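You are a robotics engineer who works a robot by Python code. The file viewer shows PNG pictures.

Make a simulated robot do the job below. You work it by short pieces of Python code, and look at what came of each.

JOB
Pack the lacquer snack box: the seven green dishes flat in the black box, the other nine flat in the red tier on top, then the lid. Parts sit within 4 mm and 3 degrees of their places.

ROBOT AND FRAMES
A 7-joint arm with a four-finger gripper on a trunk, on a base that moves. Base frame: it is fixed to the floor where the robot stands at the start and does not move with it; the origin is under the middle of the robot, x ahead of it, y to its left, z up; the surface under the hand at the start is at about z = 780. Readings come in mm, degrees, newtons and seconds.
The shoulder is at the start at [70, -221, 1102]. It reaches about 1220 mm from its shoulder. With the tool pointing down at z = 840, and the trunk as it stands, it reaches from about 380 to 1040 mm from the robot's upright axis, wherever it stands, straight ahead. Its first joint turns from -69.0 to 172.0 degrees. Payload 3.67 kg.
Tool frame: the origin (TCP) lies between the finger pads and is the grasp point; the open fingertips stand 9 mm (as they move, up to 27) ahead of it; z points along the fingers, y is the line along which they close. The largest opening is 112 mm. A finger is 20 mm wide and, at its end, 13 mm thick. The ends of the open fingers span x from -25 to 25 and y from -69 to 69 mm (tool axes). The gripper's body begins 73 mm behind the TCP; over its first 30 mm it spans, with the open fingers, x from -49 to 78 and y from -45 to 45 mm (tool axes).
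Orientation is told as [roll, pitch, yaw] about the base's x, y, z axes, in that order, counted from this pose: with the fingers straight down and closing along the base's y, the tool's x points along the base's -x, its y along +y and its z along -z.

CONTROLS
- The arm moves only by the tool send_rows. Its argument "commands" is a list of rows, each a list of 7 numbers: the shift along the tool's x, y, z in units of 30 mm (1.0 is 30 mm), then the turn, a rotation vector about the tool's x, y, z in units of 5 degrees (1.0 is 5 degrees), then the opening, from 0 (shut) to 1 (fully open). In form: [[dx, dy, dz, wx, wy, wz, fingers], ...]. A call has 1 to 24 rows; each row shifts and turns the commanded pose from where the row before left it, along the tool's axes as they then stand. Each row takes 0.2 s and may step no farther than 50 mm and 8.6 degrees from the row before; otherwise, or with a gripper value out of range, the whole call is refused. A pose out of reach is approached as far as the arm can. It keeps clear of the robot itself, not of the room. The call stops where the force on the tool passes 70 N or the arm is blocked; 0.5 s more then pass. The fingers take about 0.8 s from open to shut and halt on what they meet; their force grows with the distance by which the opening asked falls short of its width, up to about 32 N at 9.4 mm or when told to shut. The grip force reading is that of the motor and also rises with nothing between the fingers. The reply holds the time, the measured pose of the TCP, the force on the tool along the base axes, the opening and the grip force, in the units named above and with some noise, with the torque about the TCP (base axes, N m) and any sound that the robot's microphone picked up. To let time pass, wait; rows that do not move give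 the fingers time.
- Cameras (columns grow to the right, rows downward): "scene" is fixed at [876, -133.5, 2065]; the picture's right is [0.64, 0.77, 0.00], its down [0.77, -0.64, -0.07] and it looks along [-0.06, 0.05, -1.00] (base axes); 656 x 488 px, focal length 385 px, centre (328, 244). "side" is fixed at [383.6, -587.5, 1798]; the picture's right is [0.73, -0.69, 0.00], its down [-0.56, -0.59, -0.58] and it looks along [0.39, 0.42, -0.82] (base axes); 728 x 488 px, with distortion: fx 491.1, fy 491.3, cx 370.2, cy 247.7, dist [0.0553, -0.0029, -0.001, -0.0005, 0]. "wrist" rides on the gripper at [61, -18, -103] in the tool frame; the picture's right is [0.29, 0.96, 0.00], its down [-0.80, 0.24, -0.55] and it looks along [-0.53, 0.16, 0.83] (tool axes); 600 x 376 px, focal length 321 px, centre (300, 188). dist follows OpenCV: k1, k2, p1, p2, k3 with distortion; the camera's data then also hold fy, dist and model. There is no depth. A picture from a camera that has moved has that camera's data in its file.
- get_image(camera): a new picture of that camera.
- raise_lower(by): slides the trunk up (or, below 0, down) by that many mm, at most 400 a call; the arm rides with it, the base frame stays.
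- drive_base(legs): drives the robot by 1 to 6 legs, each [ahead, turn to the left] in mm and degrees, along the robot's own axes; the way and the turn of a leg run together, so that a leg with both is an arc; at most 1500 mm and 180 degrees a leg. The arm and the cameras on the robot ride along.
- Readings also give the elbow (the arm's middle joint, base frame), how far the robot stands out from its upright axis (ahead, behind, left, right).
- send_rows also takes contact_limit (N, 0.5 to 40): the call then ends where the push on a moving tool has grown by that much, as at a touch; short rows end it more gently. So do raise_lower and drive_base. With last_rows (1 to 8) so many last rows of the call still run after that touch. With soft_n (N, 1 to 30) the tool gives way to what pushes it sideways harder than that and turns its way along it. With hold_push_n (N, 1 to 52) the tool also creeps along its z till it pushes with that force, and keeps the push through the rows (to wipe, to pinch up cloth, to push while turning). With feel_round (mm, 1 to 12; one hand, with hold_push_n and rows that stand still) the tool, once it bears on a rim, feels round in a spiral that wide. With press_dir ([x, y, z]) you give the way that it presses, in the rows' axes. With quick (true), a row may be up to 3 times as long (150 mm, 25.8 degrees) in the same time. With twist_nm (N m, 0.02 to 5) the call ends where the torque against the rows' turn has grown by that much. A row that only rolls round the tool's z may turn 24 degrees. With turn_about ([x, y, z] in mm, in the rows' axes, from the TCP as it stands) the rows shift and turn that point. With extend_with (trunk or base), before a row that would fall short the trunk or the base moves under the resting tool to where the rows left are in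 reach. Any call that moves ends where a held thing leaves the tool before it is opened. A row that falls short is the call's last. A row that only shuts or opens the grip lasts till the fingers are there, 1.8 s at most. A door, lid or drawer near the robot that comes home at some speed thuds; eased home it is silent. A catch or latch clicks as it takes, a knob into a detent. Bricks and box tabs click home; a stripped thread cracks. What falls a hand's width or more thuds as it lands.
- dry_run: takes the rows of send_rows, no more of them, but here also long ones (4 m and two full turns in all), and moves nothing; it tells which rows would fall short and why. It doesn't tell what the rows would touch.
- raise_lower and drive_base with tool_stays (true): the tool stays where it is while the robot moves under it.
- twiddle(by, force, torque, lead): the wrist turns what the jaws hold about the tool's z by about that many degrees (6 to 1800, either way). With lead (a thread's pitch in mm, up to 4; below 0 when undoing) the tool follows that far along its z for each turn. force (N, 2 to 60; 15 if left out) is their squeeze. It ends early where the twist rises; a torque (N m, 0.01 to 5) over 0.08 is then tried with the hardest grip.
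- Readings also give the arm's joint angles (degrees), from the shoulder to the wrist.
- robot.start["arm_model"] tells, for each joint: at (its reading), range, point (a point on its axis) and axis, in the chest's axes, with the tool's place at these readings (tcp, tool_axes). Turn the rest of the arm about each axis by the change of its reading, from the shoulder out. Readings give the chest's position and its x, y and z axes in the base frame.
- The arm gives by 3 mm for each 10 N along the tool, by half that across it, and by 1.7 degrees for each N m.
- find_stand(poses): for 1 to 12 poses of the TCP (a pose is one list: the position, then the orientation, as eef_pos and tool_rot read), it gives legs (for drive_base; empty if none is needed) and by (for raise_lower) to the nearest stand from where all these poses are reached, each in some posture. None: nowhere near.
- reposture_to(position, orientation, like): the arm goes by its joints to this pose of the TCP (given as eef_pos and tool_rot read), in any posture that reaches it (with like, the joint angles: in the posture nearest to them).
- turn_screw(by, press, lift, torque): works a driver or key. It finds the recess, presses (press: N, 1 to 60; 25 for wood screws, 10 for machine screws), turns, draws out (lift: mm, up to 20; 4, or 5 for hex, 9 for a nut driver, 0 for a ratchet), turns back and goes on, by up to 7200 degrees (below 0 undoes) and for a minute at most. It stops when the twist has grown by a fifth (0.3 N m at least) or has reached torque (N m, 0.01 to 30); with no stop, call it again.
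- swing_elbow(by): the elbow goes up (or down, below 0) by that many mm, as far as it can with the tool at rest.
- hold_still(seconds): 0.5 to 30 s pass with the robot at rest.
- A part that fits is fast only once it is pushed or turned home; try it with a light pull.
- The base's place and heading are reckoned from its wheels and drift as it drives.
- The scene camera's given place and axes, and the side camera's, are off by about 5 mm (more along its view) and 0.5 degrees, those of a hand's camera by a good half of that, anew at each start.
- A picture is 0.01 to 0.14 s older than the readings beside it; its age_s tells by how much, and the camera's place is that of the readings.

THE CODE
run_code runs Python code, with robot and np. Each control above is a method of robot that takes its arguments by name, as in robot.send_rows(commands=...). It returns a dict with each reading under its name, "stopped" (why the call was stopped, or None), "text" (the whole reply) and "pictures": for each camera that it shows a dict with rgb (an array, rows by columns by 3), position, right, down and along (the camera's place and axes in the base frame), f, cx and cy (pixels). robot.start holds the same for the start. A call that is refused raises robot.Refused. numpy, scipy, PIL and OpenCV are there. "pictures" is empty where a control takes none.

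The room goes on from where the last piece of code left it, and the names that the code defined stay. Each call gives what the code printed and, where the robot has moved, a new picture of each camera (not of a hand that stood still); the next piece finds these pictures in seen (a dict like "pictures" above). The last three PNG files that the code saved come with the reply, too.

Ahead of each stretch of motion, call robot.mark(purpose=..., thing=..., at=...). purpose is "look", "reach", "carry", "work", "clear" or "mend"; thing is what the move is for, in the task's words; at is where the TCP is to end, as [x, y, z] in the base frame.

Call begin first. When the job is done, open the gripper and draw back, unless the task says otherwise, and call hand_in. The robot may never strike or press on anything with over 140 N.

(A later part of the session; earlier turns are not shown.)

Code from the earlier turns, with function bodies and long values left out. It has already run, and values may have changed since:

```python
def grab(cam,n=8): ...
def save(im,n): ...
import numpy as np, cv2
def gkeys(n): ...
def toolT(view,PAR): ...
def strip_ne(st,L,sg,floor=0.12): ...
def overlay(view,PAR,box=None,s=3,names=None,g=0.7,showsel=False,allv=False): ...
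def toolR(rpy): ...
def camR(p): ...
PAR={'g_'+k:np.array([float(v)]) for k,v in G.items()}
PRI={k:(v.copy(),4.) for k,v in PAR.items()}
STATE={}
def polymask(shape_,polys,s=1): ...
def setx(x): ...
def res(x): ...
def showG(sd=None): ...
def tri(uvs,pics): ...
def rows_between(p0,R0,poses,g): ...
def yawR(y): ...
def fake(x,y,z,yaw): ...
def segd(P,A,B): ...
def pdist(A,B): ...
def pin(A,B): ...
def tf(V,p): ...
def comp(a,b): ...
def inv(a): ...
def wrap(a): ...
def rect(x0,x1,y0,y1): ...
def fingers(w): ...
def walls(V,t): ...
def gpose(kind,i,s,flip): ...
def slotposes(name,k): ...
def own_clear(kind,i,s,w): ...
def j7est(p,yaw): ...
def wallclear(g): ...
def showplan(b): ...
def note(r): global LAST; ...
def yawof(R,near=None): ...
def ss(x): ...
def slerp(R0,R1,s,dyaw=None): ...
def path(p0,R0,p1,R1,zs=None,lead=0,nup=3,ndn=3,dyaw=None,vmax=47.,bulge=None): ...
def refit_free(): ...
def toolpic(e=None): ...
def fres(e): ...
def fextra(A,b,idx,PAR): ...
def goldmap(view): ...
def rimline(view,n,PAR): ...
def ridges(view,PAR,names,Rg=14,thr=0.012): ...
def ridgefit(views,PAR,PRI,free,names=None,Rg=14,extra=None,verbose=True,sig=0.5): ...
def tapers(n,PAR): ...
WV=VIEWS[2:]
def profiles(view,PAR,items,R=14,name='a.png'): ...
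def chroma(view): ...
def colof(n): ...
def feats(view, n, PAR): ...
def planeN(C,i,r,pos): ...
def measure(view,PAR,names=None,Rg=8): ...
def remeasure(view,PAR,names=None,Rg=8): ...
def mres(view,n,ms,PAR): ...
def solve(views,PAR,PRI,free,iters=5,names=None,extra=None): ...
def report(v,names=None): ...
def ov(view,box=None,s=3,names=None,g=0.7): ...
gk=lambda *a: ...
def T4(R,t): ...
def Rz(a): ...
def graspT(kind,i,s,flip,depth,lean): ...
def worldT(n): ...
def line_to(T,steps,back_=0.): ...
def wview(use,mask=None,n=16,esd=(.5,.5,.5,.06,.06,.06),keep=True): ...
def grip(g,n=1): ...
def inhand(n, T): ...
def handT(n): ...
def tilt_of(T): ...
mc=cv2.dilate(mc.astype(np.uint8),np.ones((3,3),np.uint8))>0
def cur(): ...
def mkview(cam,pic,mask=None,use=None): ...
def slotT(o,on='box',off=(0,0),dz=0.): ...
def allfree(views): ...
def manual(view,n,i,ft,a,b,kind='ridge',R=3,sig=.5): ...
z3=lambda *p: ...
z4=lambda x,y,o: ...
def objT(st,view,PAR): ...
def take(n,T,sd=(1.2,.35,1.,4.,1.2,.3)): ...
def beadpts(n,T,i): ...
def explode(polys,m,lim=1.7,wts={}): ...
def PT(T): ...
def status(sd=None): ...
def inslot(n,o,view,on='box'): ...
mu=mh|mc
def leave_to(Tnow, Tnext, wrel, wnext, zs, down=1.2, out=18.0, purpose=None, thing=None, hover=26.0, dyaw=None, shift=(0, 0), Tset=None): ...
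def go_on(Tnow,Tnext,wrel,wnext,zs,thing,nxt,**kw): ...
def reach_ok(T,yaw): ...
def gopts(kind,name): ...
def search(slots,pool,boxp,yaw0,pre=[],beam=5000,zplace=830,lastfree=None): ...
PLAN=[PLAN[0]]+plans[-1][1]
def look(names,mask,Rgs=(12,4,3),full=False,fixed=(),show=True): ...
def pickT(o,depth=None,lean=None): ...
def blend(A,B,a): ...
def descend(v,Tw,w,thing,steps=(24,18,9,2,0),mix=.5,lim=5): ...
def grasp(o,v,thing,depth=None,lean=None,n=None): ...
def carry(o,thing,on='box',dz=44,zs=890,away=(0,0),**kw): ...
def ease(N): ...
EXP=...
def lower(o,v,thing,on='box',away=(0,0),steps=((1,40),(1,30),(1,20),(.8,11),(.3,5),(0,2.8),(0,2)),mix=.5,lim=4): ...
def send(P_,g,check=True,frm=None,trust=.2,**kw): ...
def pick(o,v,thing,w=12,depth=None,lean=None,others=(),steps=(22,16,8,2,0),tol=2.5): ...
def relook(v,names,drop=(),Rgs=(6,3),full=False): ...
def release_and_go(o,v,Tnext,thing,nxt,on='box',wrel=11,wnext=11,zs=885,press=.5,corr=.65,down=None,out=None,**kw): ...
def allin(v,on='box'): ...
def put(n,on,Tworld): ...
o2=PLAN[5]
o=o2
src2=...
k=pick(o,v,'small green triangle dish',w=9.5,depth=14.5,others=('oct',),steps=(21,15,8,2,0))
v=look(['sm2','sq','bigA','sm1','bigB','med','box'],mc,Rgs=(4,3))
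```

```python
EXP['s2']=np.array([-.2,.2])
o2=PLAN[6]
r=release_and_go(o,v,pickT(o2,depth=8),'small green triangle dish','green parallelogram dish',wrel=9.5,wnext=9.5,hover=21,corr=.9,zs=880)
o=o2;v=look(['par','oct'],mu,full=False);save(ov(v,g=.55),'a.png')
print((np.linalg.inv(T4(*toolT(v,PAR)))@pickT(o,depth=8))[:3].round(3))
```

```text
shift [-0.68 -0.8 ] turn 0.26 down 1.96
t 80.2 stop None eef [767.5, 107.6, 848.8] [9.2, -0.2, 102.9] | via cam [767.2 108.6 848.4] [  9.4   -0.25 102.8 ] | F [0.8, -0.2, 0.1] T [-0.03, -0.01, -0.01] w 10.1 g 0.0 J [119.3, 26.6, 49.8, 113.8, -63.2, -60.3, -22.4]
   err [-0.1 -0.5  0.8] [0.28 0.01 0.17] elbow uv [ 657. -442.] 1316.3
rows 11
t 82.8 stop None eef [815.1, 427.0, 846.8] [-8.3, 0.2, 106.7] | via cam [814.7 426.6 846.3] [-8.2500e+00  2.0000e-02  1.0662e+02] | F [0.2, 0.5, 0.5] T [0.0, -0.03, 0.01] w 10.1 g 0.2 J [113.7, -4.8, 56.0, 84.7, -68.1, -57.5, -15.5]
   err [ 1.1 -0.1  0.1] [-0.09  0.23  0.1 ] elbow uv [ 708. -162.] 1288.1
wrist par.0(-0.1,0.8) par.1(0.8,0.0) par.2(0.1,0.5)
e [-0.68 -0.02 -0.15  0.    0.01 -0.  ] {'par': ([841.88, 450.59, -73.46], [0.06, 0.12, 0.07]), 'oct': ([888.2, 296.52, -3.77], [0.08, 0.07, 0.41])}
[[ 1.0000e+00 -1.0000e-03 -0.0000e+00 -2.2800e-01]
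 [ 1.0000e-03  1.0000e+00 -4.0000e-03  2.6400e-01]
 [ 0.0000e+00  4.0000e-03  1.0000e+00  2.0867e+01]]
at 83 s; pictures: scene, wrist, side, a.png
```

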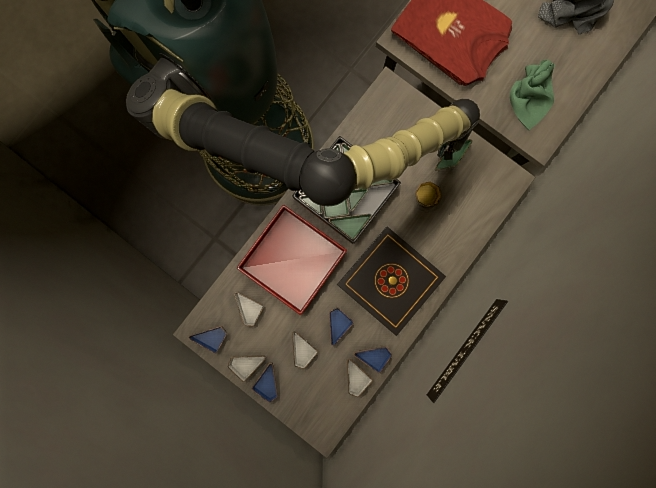

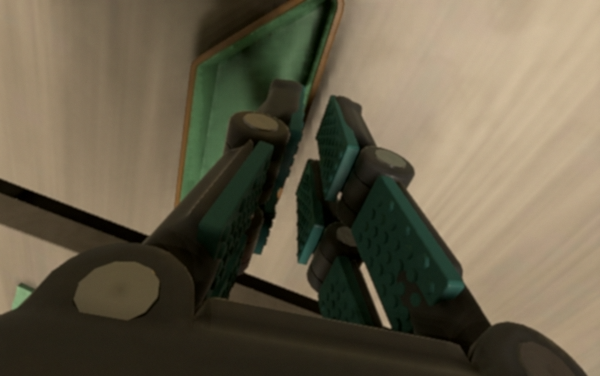

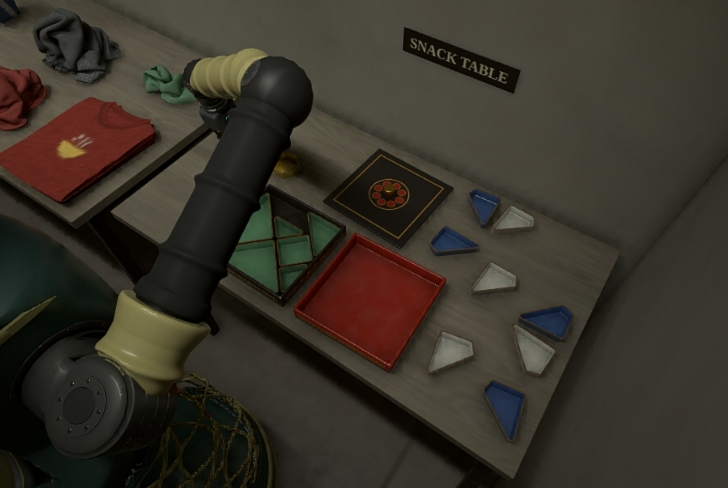

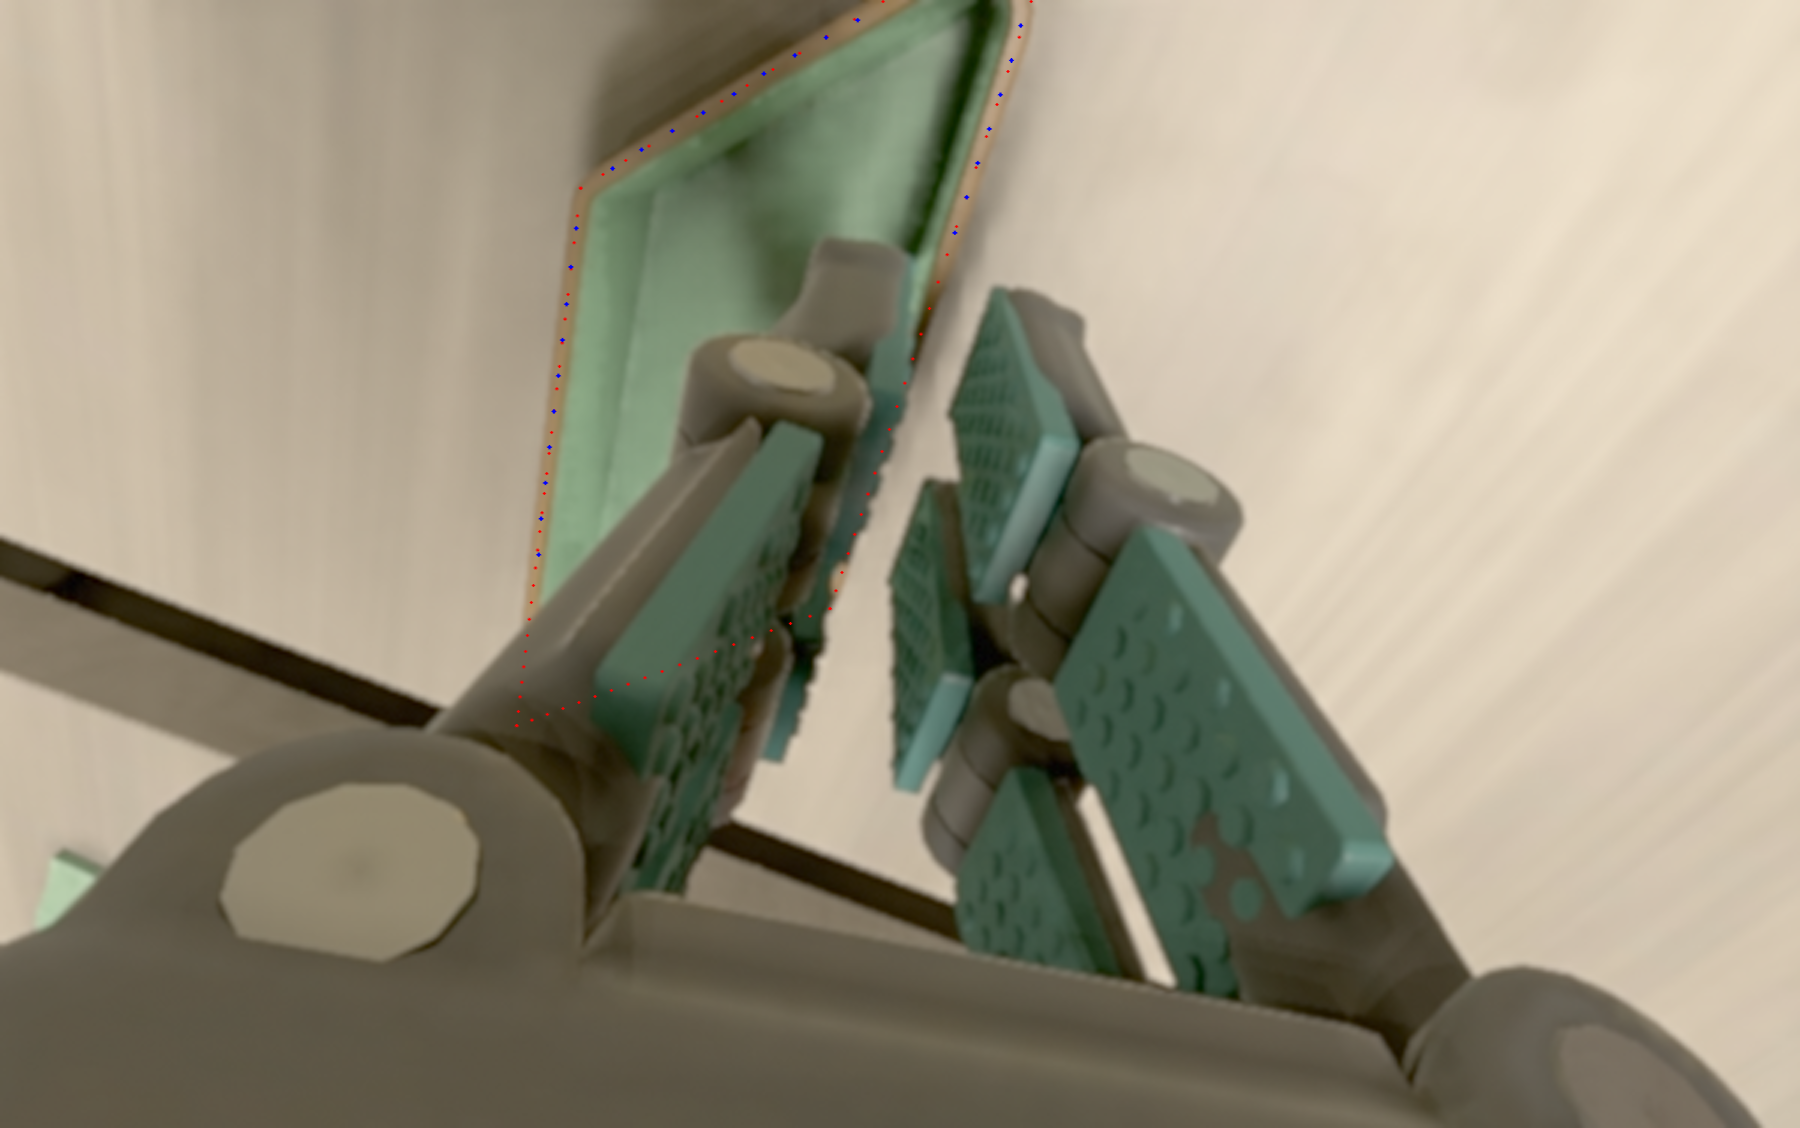

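```python
k=pick(o,v,'green parallelogram dish',w=9.5,depth=8,steps=(16,9,2,0))
if k:
    PRI[k]=(np.zeros(6),np.array([.6,.3,1.,4,1.2,.3]))
    r=carry(o,'green parallelogram dish',dz=42,zs=895)
    v=look(['par','sm2','sq','bigA','bigB','med','box'],mc,Rgs=(7,3),full=True);allin(v);save(ov(v,g=.55),'a.png')
```

```text
t 84.2 stop None eef [815.8, 428.5, 825.3] [-8.5, -0.1, 106.7] | via cam [815.7 428.  826.3] [ -8.55  -0.21 106.66] | F [-0.2, -0.1, 0.2] T [-0.02, 0.01, 0.01] w 10.1 g 0.0 J [112.6, -5.6, 54.6, 84.3, -68.9, -55.6, -14.9]
   err [-0.9  0.4  0. ] [0.18 0.12 0.17] elbow uv [ 711. -154.] 1281.2
wrist par.0(-1.0,0.6) par.1(1.0,0.4) par.2(0.0,0.5)
e [-0.04  0.53 -0.32  0.    0.    0.  ] {'par': ([841.88, 450.57, -73.46], [0.04, 0.09, 0.05])}
left over [ 1.29 -0.72 -0.12]
t 84.8 stop None eef [816.3, 428.4, 825.7] [-8.5, -0.1, 106.7] | via cam [816.1 427.9 826.6] [ -8.5   -0.23 106.67] | F [-0.4, -0.5, 0.2] T [0.01, 0.03, -0.02] w 3.2 g 27.9 J [112.6, -5.5, 54.6, 84.2, -68.8, -55.6, -15.0]
   > mean force: [-0.07, -0.01, 0.03]
rows 12
t 87.6 stop None eef [762.5, 124.9, 875.6] [-8.8, 0.1, 102.4] | via cam [760.9 124.7 875.4] [ -8.56   0.11 102.42] | F [0.2, 0.1, -1.2] T [0.0, 0.02, 0.02] w 3.2 g 28.8 J [128.4, 22.3, 45.4, 122.6, -80.3, -49.7, -3.9]
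   err [ 0.4 -0.4 -0.4] [-0.09 -0.08 -0.07] elbow uv [ 631. -406.] 1389.3
{'L': 242.45, 'c': 1.08, 'Ro': 45.28, 'c2': 0.14, 'L2': 238.94, 'H': 24.76, 'W': 254.73, 'tb': 5.16, 'Hb': 41.0, 'flb': 8.0, 'Hr': 45.91, 'Hl': 7.48, 'Wl': 253.87, 'z0': 782.26, 'tpo': 3.18, 'bpi': 1.87, 'footb': -0.35, 'flv': -2.49} cam [-1.83  0.59  1.81  0.27  0.15 -0.21 -0.29]
wrist par.0(0.0,0.9) par.1(0.2,0.3) par.2(0.1,1.0) sm2.0(0.4,-0.2) sq.2(0.4,0.9) bigA.0(0.3,0.0) bigA.1(2.0,1.6) bigA.2(-0.0,0.8) bigB.1(0.6,-0.0) med.2(1.3) box.1OT(-0.3,-0.3) box.3HI(-0.7,-0.4)
e [ 0.59 -0.06  0.52  0.    0.01  0.02] {'par': ([-0.55, 0.21, -0.31, -0.59, 0.29, -0.21], [0.21, 0.19, 0.89, 0.99, 0.67, 0.16]), 'sm2': ([745.45, 104.5, 101.96], [0.33, 0.98, 0.39]), 'sq': ([719.2, 35.34, 57.79], [0.22, 0.22, 0.21]), 'bigA': ([625.92, 78.87, -77.59], [0.23, 0.23, 0.11]), 'bigB': ([687.5, 176.0, -167.36], [0.21, 0.21, 0.09]), 'med': ([801.7, 33.6, -122.69], [0.2, 0.21, 0.09]), 'box': ([705.57, 95.39, 12.56], [0.19, 0.18, 0.07])}
bigB off [-0.11  1.8 ] yaw 0.08 z 8.0 tilt [-0.  0.] want [-0.3  1. ]
med off [-0.43 -0.4 ] yaw -0.25 z 8.0 tilt [-0.  0.] want [ 0.9 -0.9]
sm1 off [-1.33  0.14] yaw 0.1 z 8.0 tilt [-0.  0.] want [-0.7 -0.9]
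bigA off [-0.52  1.2 ] yaw -0.15 z 8.0 tilt [-0.  0.] want [-0.7  0.1]
sq off [ 0.24 -0.96] yaw 0.23 z 8.0 tilt [-0.  0.] want [0. 0.]
sm2 off [0.5  0.22] yaw -0.6 z 8.0 tilt [-0.  0.] want [-0.2  0.2]
par off [ 0.93 -0.18] yaw 0.04 z 50.28 tilt [-0.42  0.54] want [0.3 0.2]
at 88 s; pictures: scene, wrist, side, a.png
```

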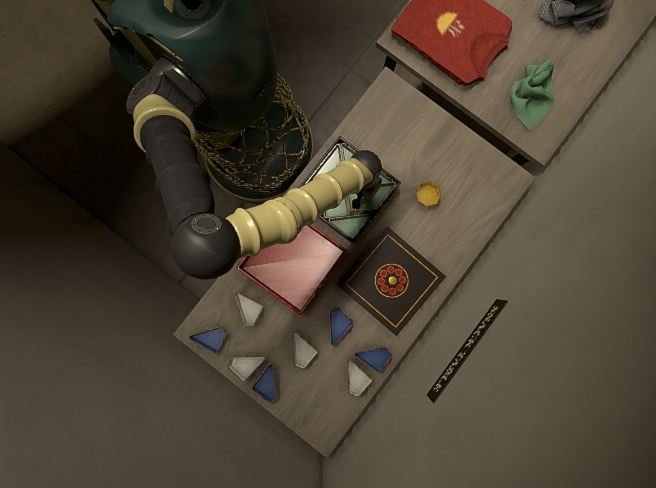

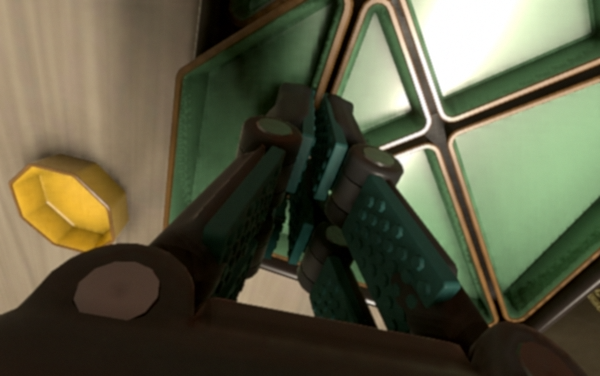

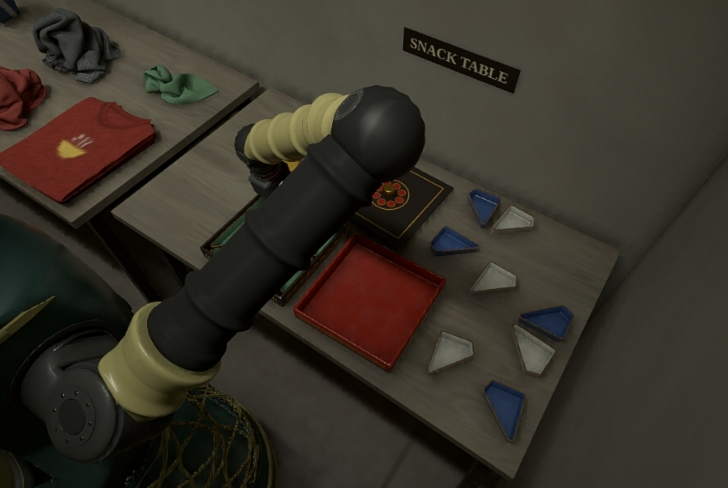

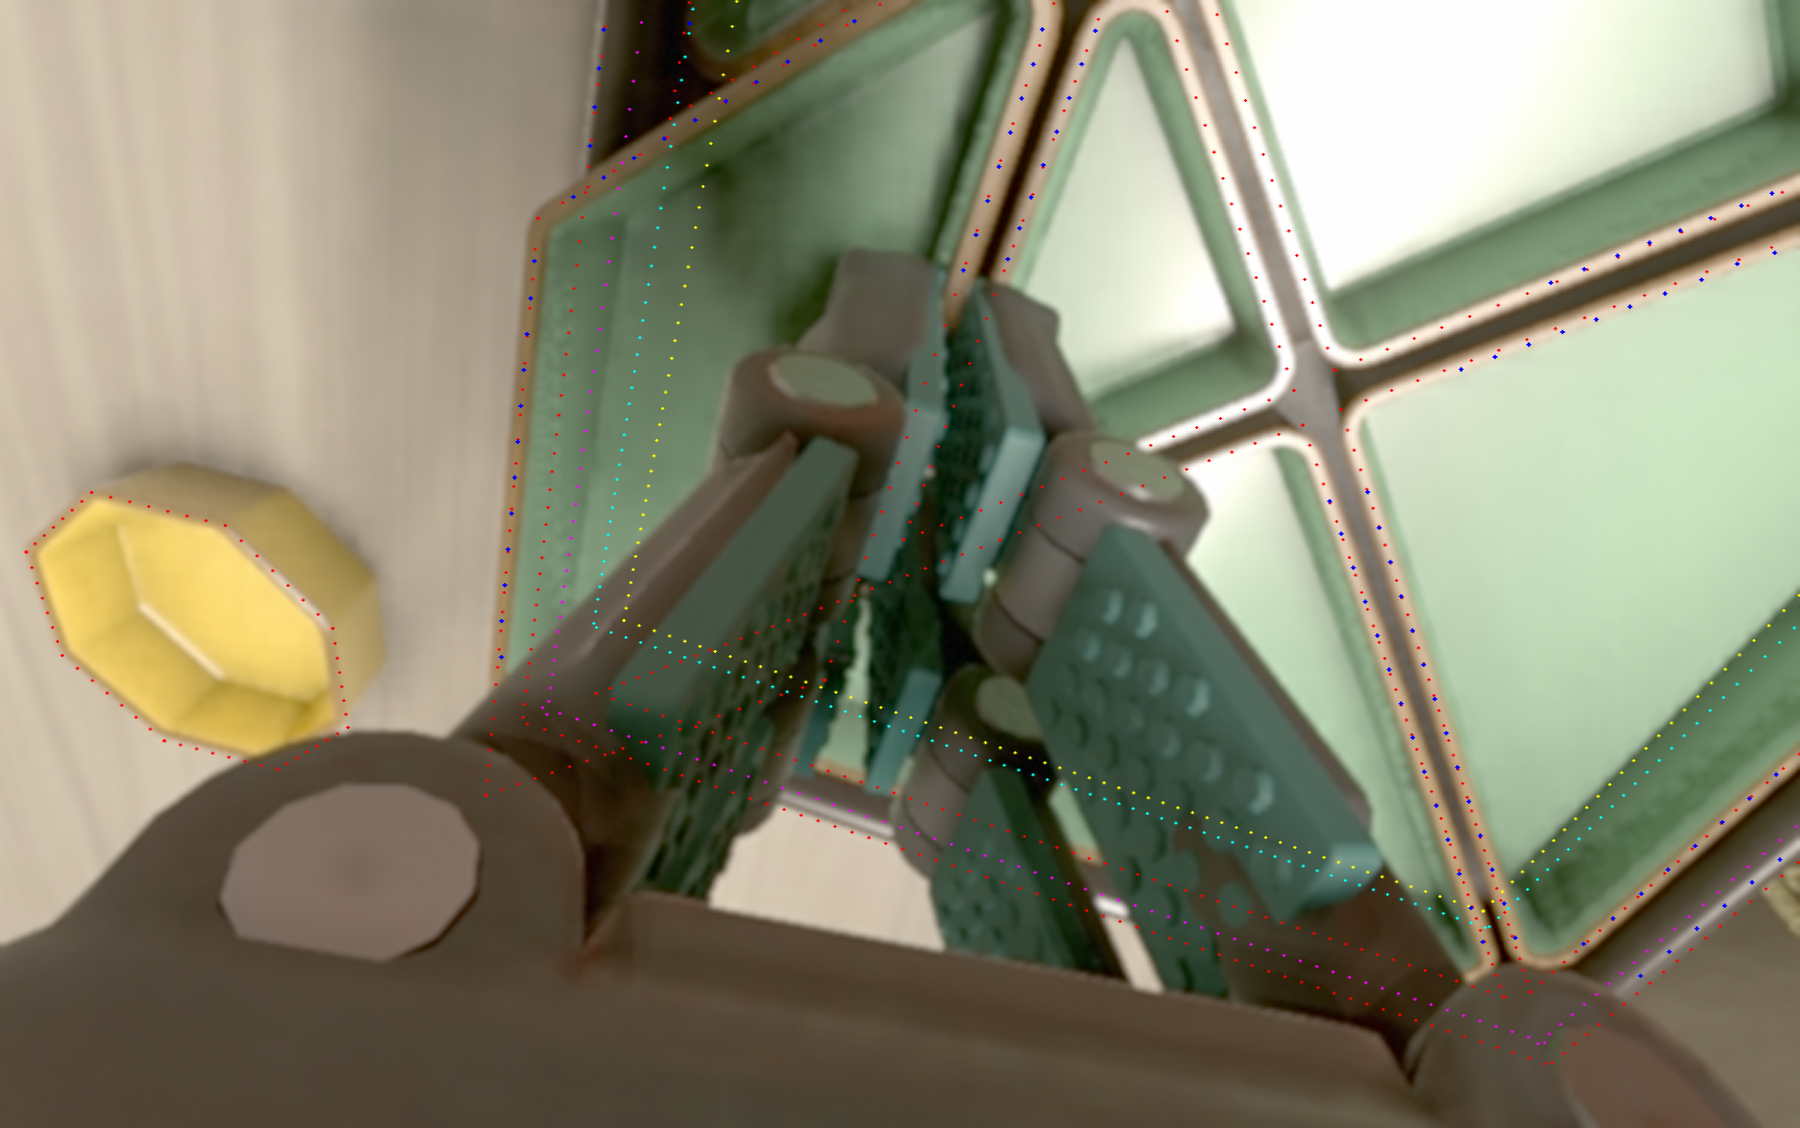

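```python
EXP['par']=np.array([.4,.3])
r=lower(o,v,'green parallelogram dish',steps=((0,37),(0,29),(0,21),(0,15),(0,12),(0,11)),lim=3)
take('par',handT('par'),sd=(.3,.2,.4,.7,.5,.2))
v=look(['par','sm2','sq','bigA','bigB','med','box'],mc,Rgs=(4,3));allin(v);save(ov(v,g=.55),'a.png')
```

```text
t 89.4 stop None eef [760.8, 125.1, 844.6] [-9.0, -0.3, 102.6] | via cam [759.8 124.7 844.5] [ -9.03  -0.31 102.46] | F [-0.2, 0.6, -0.3] T [0.0, 0.05, -0.02] w 3.2 g 29.4 J [126.6, 20.6, 43.3, 122.7, -84.2, -46.8, -0.7]
   err [-0.5 -0.1  0.3] [-0.06  0.03  0.04] elbow uv [ 644. -395.] 1376.1
wrist par.0(0.2,0.9) par.1(0.8,-0.1) par.2(-0.0,0.4) sm2.0(0.5,-0.0) sq.2(-0.3,0.2) bigA.0(-0.1,-0.1) bigA.1(-0.6,3.0) bigA.2(-0.1,0.2) bigB.1(0.2,-0.1) med.0(0.7,-0.0) box.1OT(0.1,-0.1) box.1HI(-0.5,-0.1)
e [ 0.18  0.89 -0.28 -0.01 -0.01  0.06] {'par': ([-0.13, -0.02, -0.01, 0.13, 0.0, 0.02], [0.13, 0.1, 0.36, 0.42, 0.41, 0.12]), 'sm2': ([745.35, 104.48, 101.8], [0.25, 0.98, 0.32]), 'sq': ([719.21, 35.39, 57.93], [0.07, 0.08, 0.17]), 'bigA': ([626.0, 78.86, -77.55], [0.07, 0.07, 0.07]), 'bigB': ([687.51, 176.0, -167.37], [0.05, 0.04, 0.05]), 'med': ([801.69, 33.57, -122.72], [0.05, 0.06, 0.05]), 'box': ([705.57, 95.39, 12.56], [0.04, 0.04, 0.03])}
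bigB off [-0.11  1.8 ] yaw 0.07 z 8.0 tilt [-0.  0.] want [-0.3  1. ]
med off [-0.44 -0.42] yaw -0.27 z 8.0 tilt [-0.  0.] want [ 0.9 -0.9]
sm1 off [-1.32  0.13] yaw 0.1 z 8.0 tilt [-0.  0.] want [-0.7 -0.9]
bigA off [-0.45  1.16] yaw -0.11 z 8.0 tilt [-0.  0.] want [-0.7  0.1]
sq off [ 0.27 -0.92] yaw 0.37 z 8.0 tilt [-0.  0.] want [0. 0.]
sm2 off [0.4  0.22] yaw -0.76 z 8.0 tilt [-0.  0.] want [-0.2  0.2]
par off [-0.18  1.66] yaw 0.1 z 18.97 tilt [-0.02 -0.07] want [0.4 0.3]
at 89 s; pictures: scene, wrist, side, a.png
```

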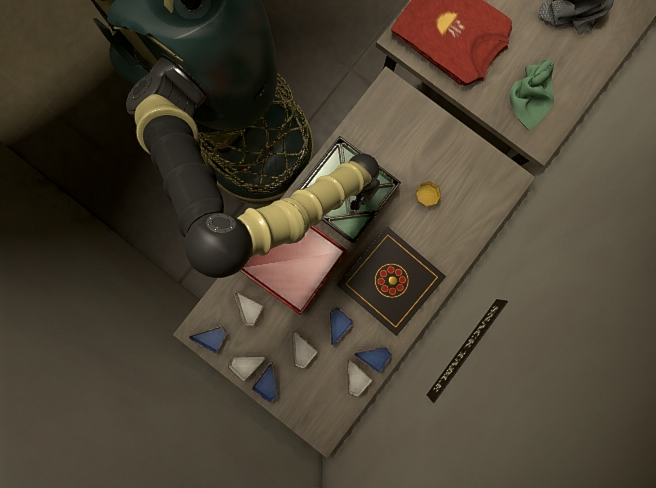

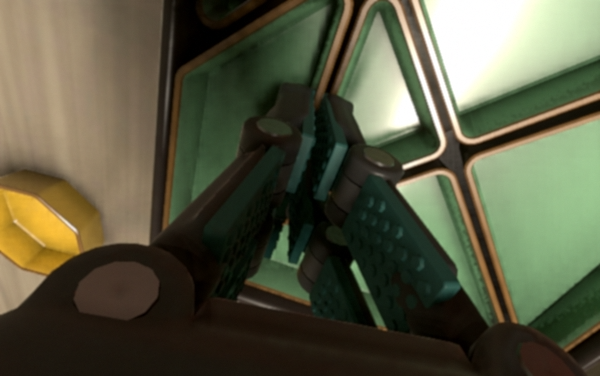

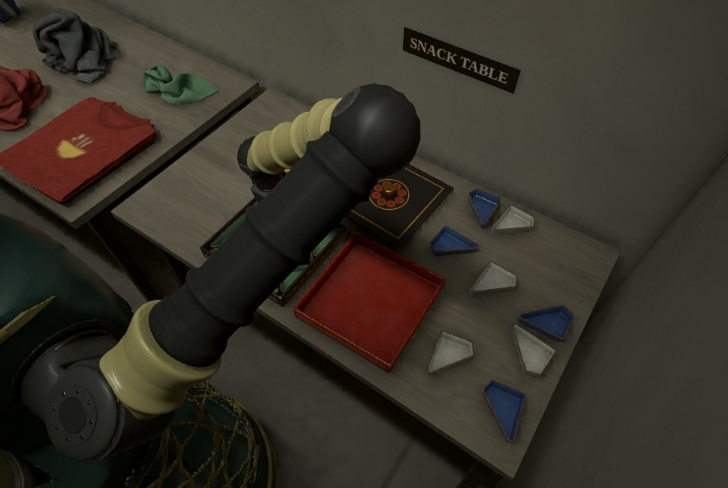

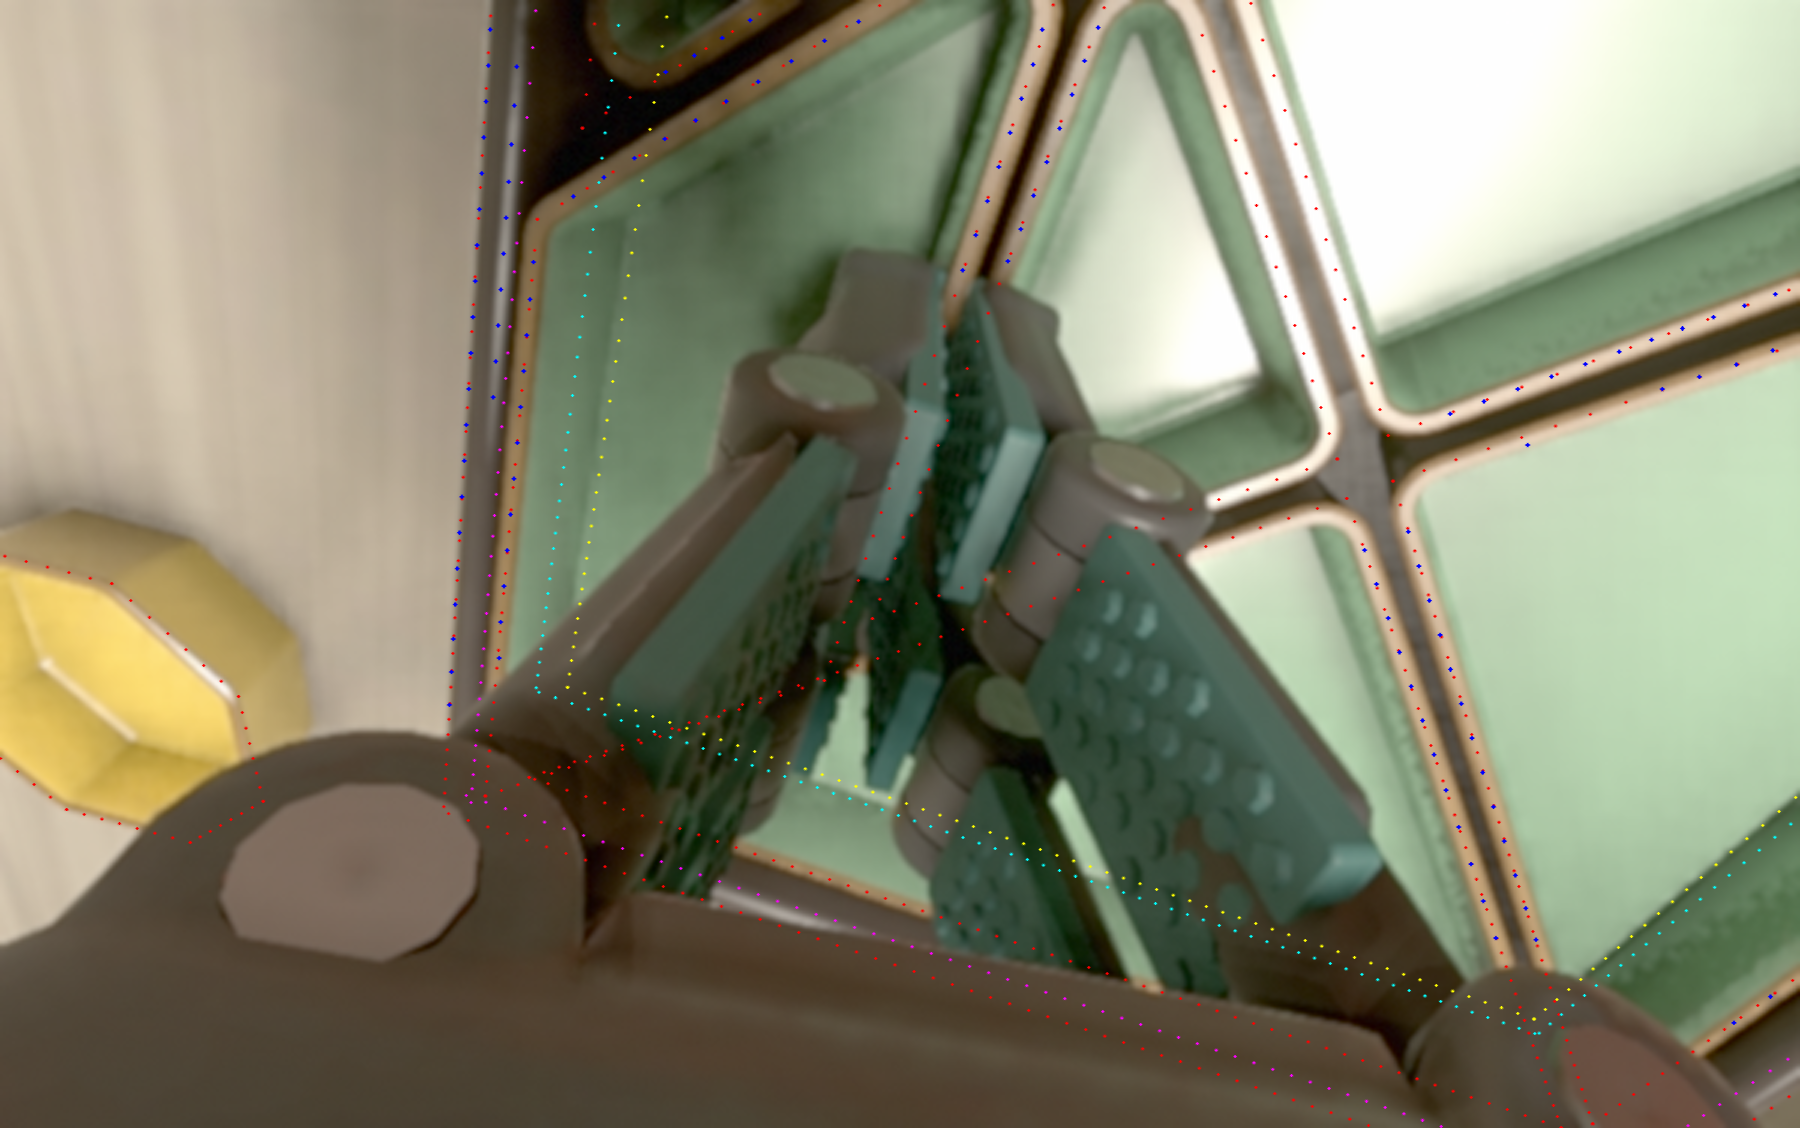

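```python
import inspect
print(o)
print(cur())
print({k:(np.round(x,2) if not isinstance(x,dict) else x) for k,x in PAR.items()})
print(STATE)
```

```text
{'slot': 'par', 'dish': 'par', 'side': 0, 's': -14.5, 'flip': 1, 'sp': array([ 88.87175454,  29.62391818, -90.        ]), 'gp': array([819.03278051, 428.34320678, 106.14453342]), 'gq': array([761.9861172 , 124.64825067, 102.41250547]), 'blk': set(), 'need': {'s2'}, 'pre': True}
(array([760.31803219, 124.87927029, 844.53958344]), array([[ 0.21578602, -0.96453053,  0.15204428],
       [-0.97642615, -0.21229814,  0.03900886],
       [-0.00534647, -0.15687749, -0.98760362]]))
{'g_L': array([242.45]), 'g_c': array([1.08]), 'g_Ro': array([45.28]), 'g_c2': array([0.14]), 'g_L2': array([238.94]), 'g_t': array([3.4]), 'g_H': array([24.76]), 'g_fl': array([3.53]), 'g_W': array([254.73]), 'g_tb': array([5.16]), 'g_Hb': array([41.]), 'g_flb': array([8.]), 'g_Hr': array([45.91]), 'g_flr': array([9.]), 'g_Hl': array([7.48]), 'g_Wl': array([253.87]), 'g_z0': array([782.26]), 'g_foot': array([4.]), 'g_tl': array([5.]), 'g_tx': array([0.]), 'g_ty': array([0.]), 'cam_scene': array([-1.59, -0.77, -0.57,  0.48,  0.06,  0.05,  0.02]), 'cam_side': array([-0.97, -2.42,  6.25, -0.13, -0.02,  0.12, -0.18]), 'cam_wrist': array([-1.83,  0.59,  1.81,  0.27,  0.15, -0.21, -0.29]), 'bigA_0': array([550.23, 330.92, -74.65]), 'bigB_0': array([759.02, 371.93, 100.69]), 'par_0': array([841.95, 450.49, -73.47]), 'sm1_0': array([910.14, 514.93, -67.1 ]), 'sm2_0': array([1005.66,  383.54,  111.01]), 'sq_0': array([1035.35,  227.  ,   23.01]), 'med_0': array([1172.7 , -457.84, -171.41]), 'oct_0': array([888.25, 296.45,  -3.76]), 'b1_0': array([1179.91, -184.37,  -74.73]), 'w1_0': array([1194.52, -270.36,   96.58]), 'b2_0': array([1027.6 , -206.98,    8.58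]), 'w2_0': array([1016.04, -348.43,   99.8 ]), 'b3_0': array([1023.21, -501.11, -165.42]), 'w3_0': array([ 935.13, -516.98,    7.02]), 'w4_0': array([ 801.39, -398.27,  113.51]), 'b4_0': array([ 796.07, -551.86,  -68.03]), 'box_0': array([705.57,  95.39,  12.56]), 'tier_0': array([ 766.44, -186.7 ,   14.51]), 'lid_0': array([1031.41,   22.76,    9.47]), 'tc': array([ 458.47,  470.17,  707.58, -652.7 , 1079.02,  601.59]), 'rr': array([4.21]), 'e_start': array([-1.44,  0.02,  1.24,  0.05, -0.08,  0.1 ]), 'g_tpo': array([3.18]), 'g_tpi': array([1.65]), 'g_bpi': array([1.87]), 'g_rb': array([1.5]), 'e_3': array([ 1.15,  0.44, -0.27,  0.02,  0.02, -0.04]), 'e_4': array([ 0.46, -0.68, -1.11, -0.03,  0.02,  0.01]), 'e3': array([-0.12,  0.23, -0.64, -0.  ,  0.03, -0.01]), 'bigB_h0': array([ -4.79,  49.83, 134.8 , -46.23, -10.41,   1.78]), 'e4': array([0., 0., 0., 0., 0., 0.]), 'e5': array([ 0.32, -0.3 ,  0.51, -0.02, -0.02,  0.03]), 'g_footb': array([-0.35]), 'bigB_g0': array([-0.5 , -0.11,  0.31,  2.46,  0.51, -0.01]), 'bigB_g1': array([-0.51,  0.23, -0.36,  0.37,  0.16, -0.06]), 'box_1': array([705.28,  97.43,  12.39]), 'e6': array([ 0.16, -0.81,  0.45, -0.  , -0.02,  0.05]), 'bigB_g2': array([-0.42,  0.23, -0.29,  0.29,  0.53, -0.02]), 'e7': array([-0.35, -0.04,  0.38, -0.  ,  0.  ,  0.01]), 'g_flv': array([-2.49]), 'bigB_p0': array([ 687.51,  176.  , -167.37]), 'e8': array([ 0.25,  0.08, -0.28, -0.01, -0.  ,  0.  ]), 'e9': array([-0.27,  0.2 , -0.06,  0.01,  0.01, -0.01]), 'med_g3': array([-0.54,  0.33, -0.01,  0.78,  0.24, -0.17]), 'e10': array([-0.23,  0.36, -0.15, -0.05, -0.04, -0.02]), 'med_g4': array([-0.16,  0.21, -0.12, -0.03, -0.05,  0.03]), 'e11': array([ 0.64,  1.02, -0.23, -0.01, -0.02,  0.02]), 'med_p0': array([ 801.69,   33.57, -122.72]), 'e12': array([-0.16,  0.63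, -0.34,  0.  , -0.01, -0.01]), 'e13': array([ 0.59, -0.83,  0.46, -0.01, -0.  , -0.01]), 'sm1_g5': array([-0.36, -0.05, -0.02, -0.07, -0.16, -0.04]), 'e14': array([-0.75,  0.6 , -0.61, -0.03, -0.01,  0.03]), 'sm1_g6': array([-0.02, -0.03,  0.06,  0.04, -0.05, -0.16]), 'e15': array([ 0.34, -0.2 ,  0.14,  0.  ,  0.  , -0.01]), 'sm1_p0': array([667.05, -16.55,  12.66]), 'e16': array([-0.1 , -0.  ,  0.18,  0.01,  0.01,  0.  ]), 'e17': array([ 0.88,  0.36,  0.16,  0.02,  0.01, -0.  ]), 'bigA_g7': array([ 0.03,  0.  ,  0.03,  1.19,  0.01, -0.06]), 'e18': array([ 0.29,  0.21,  0.44, -0.  ,  0.01, -0.04]), 'bigA_g8': array([-0.03, -0.49,  0.14, -0.47, -0.1 , -0.15]), 'e19': array([ 0.2 , -0.96, -1.  ,  0.02,  0.04, -0.  ]), 'bigA_p0': array([626.  ,  78.86, -77.55]), 'e20': array([-0.01,  0.05, -0.39,  0.  , -0.01, -0.01]), 'e21': array([-0.27, -0.11, -0.9 ,  0.01, -0.01, -0.  ]), 'sq_g9': array([-0.24, -0.06,  0.24,  0.45, -0.26,  0.35]), 'e22': array([-1.38, -0.64,  0.58, -0.  , -0.01, -0.01]), 'sq_g10': array([0., 0., 0., 0., 0., 0.]), 'e23': array([-0.28, -0.53,  0.69, -0.03, -0.01, -0.03]), 'sq_p0': array([719.21,  35.39,  57.93]), 'e24': array([ 0.1 ,  0.34, -0.36,  0.07,  0.04,  0.03]), 'e25': array([ 0.29,  0.19,  0.58, -0.01,  0.01, -0.  ]), 'sm2_g11': array([-0.51, -0.13,  0.1 ,  1.03, -0.04,  0.07]), 'e26': array([-1.16, -0.39,  0.4 , -0.02, -0.02,  0.02]), 'sm2_g12': array([0., 0., 0., 0., 0., 0.]), 'e27': array([-0.25,  0.05, -0.1 ,  0.01, -0.01,  0.04]), 'sm2_p0': array([745.35, 104.48, 101.8 ]), 'e28': array([-0.64, -0.06, -0.16, -0.  ,  0.01, -0.  ]), 'e29': array([ 0.  ,  0.5 , -0.31,  0.  ,  0.  ,  0.  ]), 'par_g13': array([-0.55,  0.21, -0.31, -0.59,  0.29, -0.21]), 'e30': array([ 0.59, -0.06,  0.52,  0.  ,  0.01,  0.02]), 'par_g14': array([-0.13, -0.02, -0.01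,  0.13,  0.  ,  0.02]), 'e31': array([ 0.18,  0.89, -0.28, -0.01, -0.01,  0.06])}
{'bigA': ('bigA_p0', 'box'), 'bigB': ('bigB_p0', 'box'), 'par': ('par_g14', 'hand2'), 'sm1': ('sm1_p0', 'box'), 'sm2': ('sm2_p0', 'box'), 'sq': ('sq_p0', 'box'), 'med': ('med_p0', 'box'), 'oct': ('oct_0', 'table'), 'b1': ('b1_0', 'table'), 'w1': ('w1_0', 'table'), 'b2': ('b2_0', 'table'), 'w2': ('w2_0', 'table'), 'b3': ('b3_0', 'table'), 'w3': ('w3_0', 'table'), 'w4': ('w4_0', 'table'), 'b4': ('b4_0', 'table'), 'box': ('box_0', 'table'), 'tier': ('tier_0', 'table'), 'lid': ('lid_0', 'table')}
at 89 s; pictures: none, as the robot has not moved
```

```python
ps=grab('scene',12);pd=grab('side',12);pw=grab('wrist',8)
from PIL import Image
def sv(p,name,box=None,s=2,g=.7):
    im=p['rgb']
    if box is not None: im=im[box[1]:box[3],box[0]:box[2]]
    im=(np.clip(im/255,0,1)**g*255).astype(np.uint8)
    Image.fromarray(im).resize((int(im.shape[1]*s),int(im.shape[0]*s)),Image.BICUBIC).save(name)
sv(ps,'a.png',s=2);sv(pd,'b.png',s=2);sv(pw,'c.png',s=2)
```

```text
at 89 s; pictures: a.png, b.png, c.png
```

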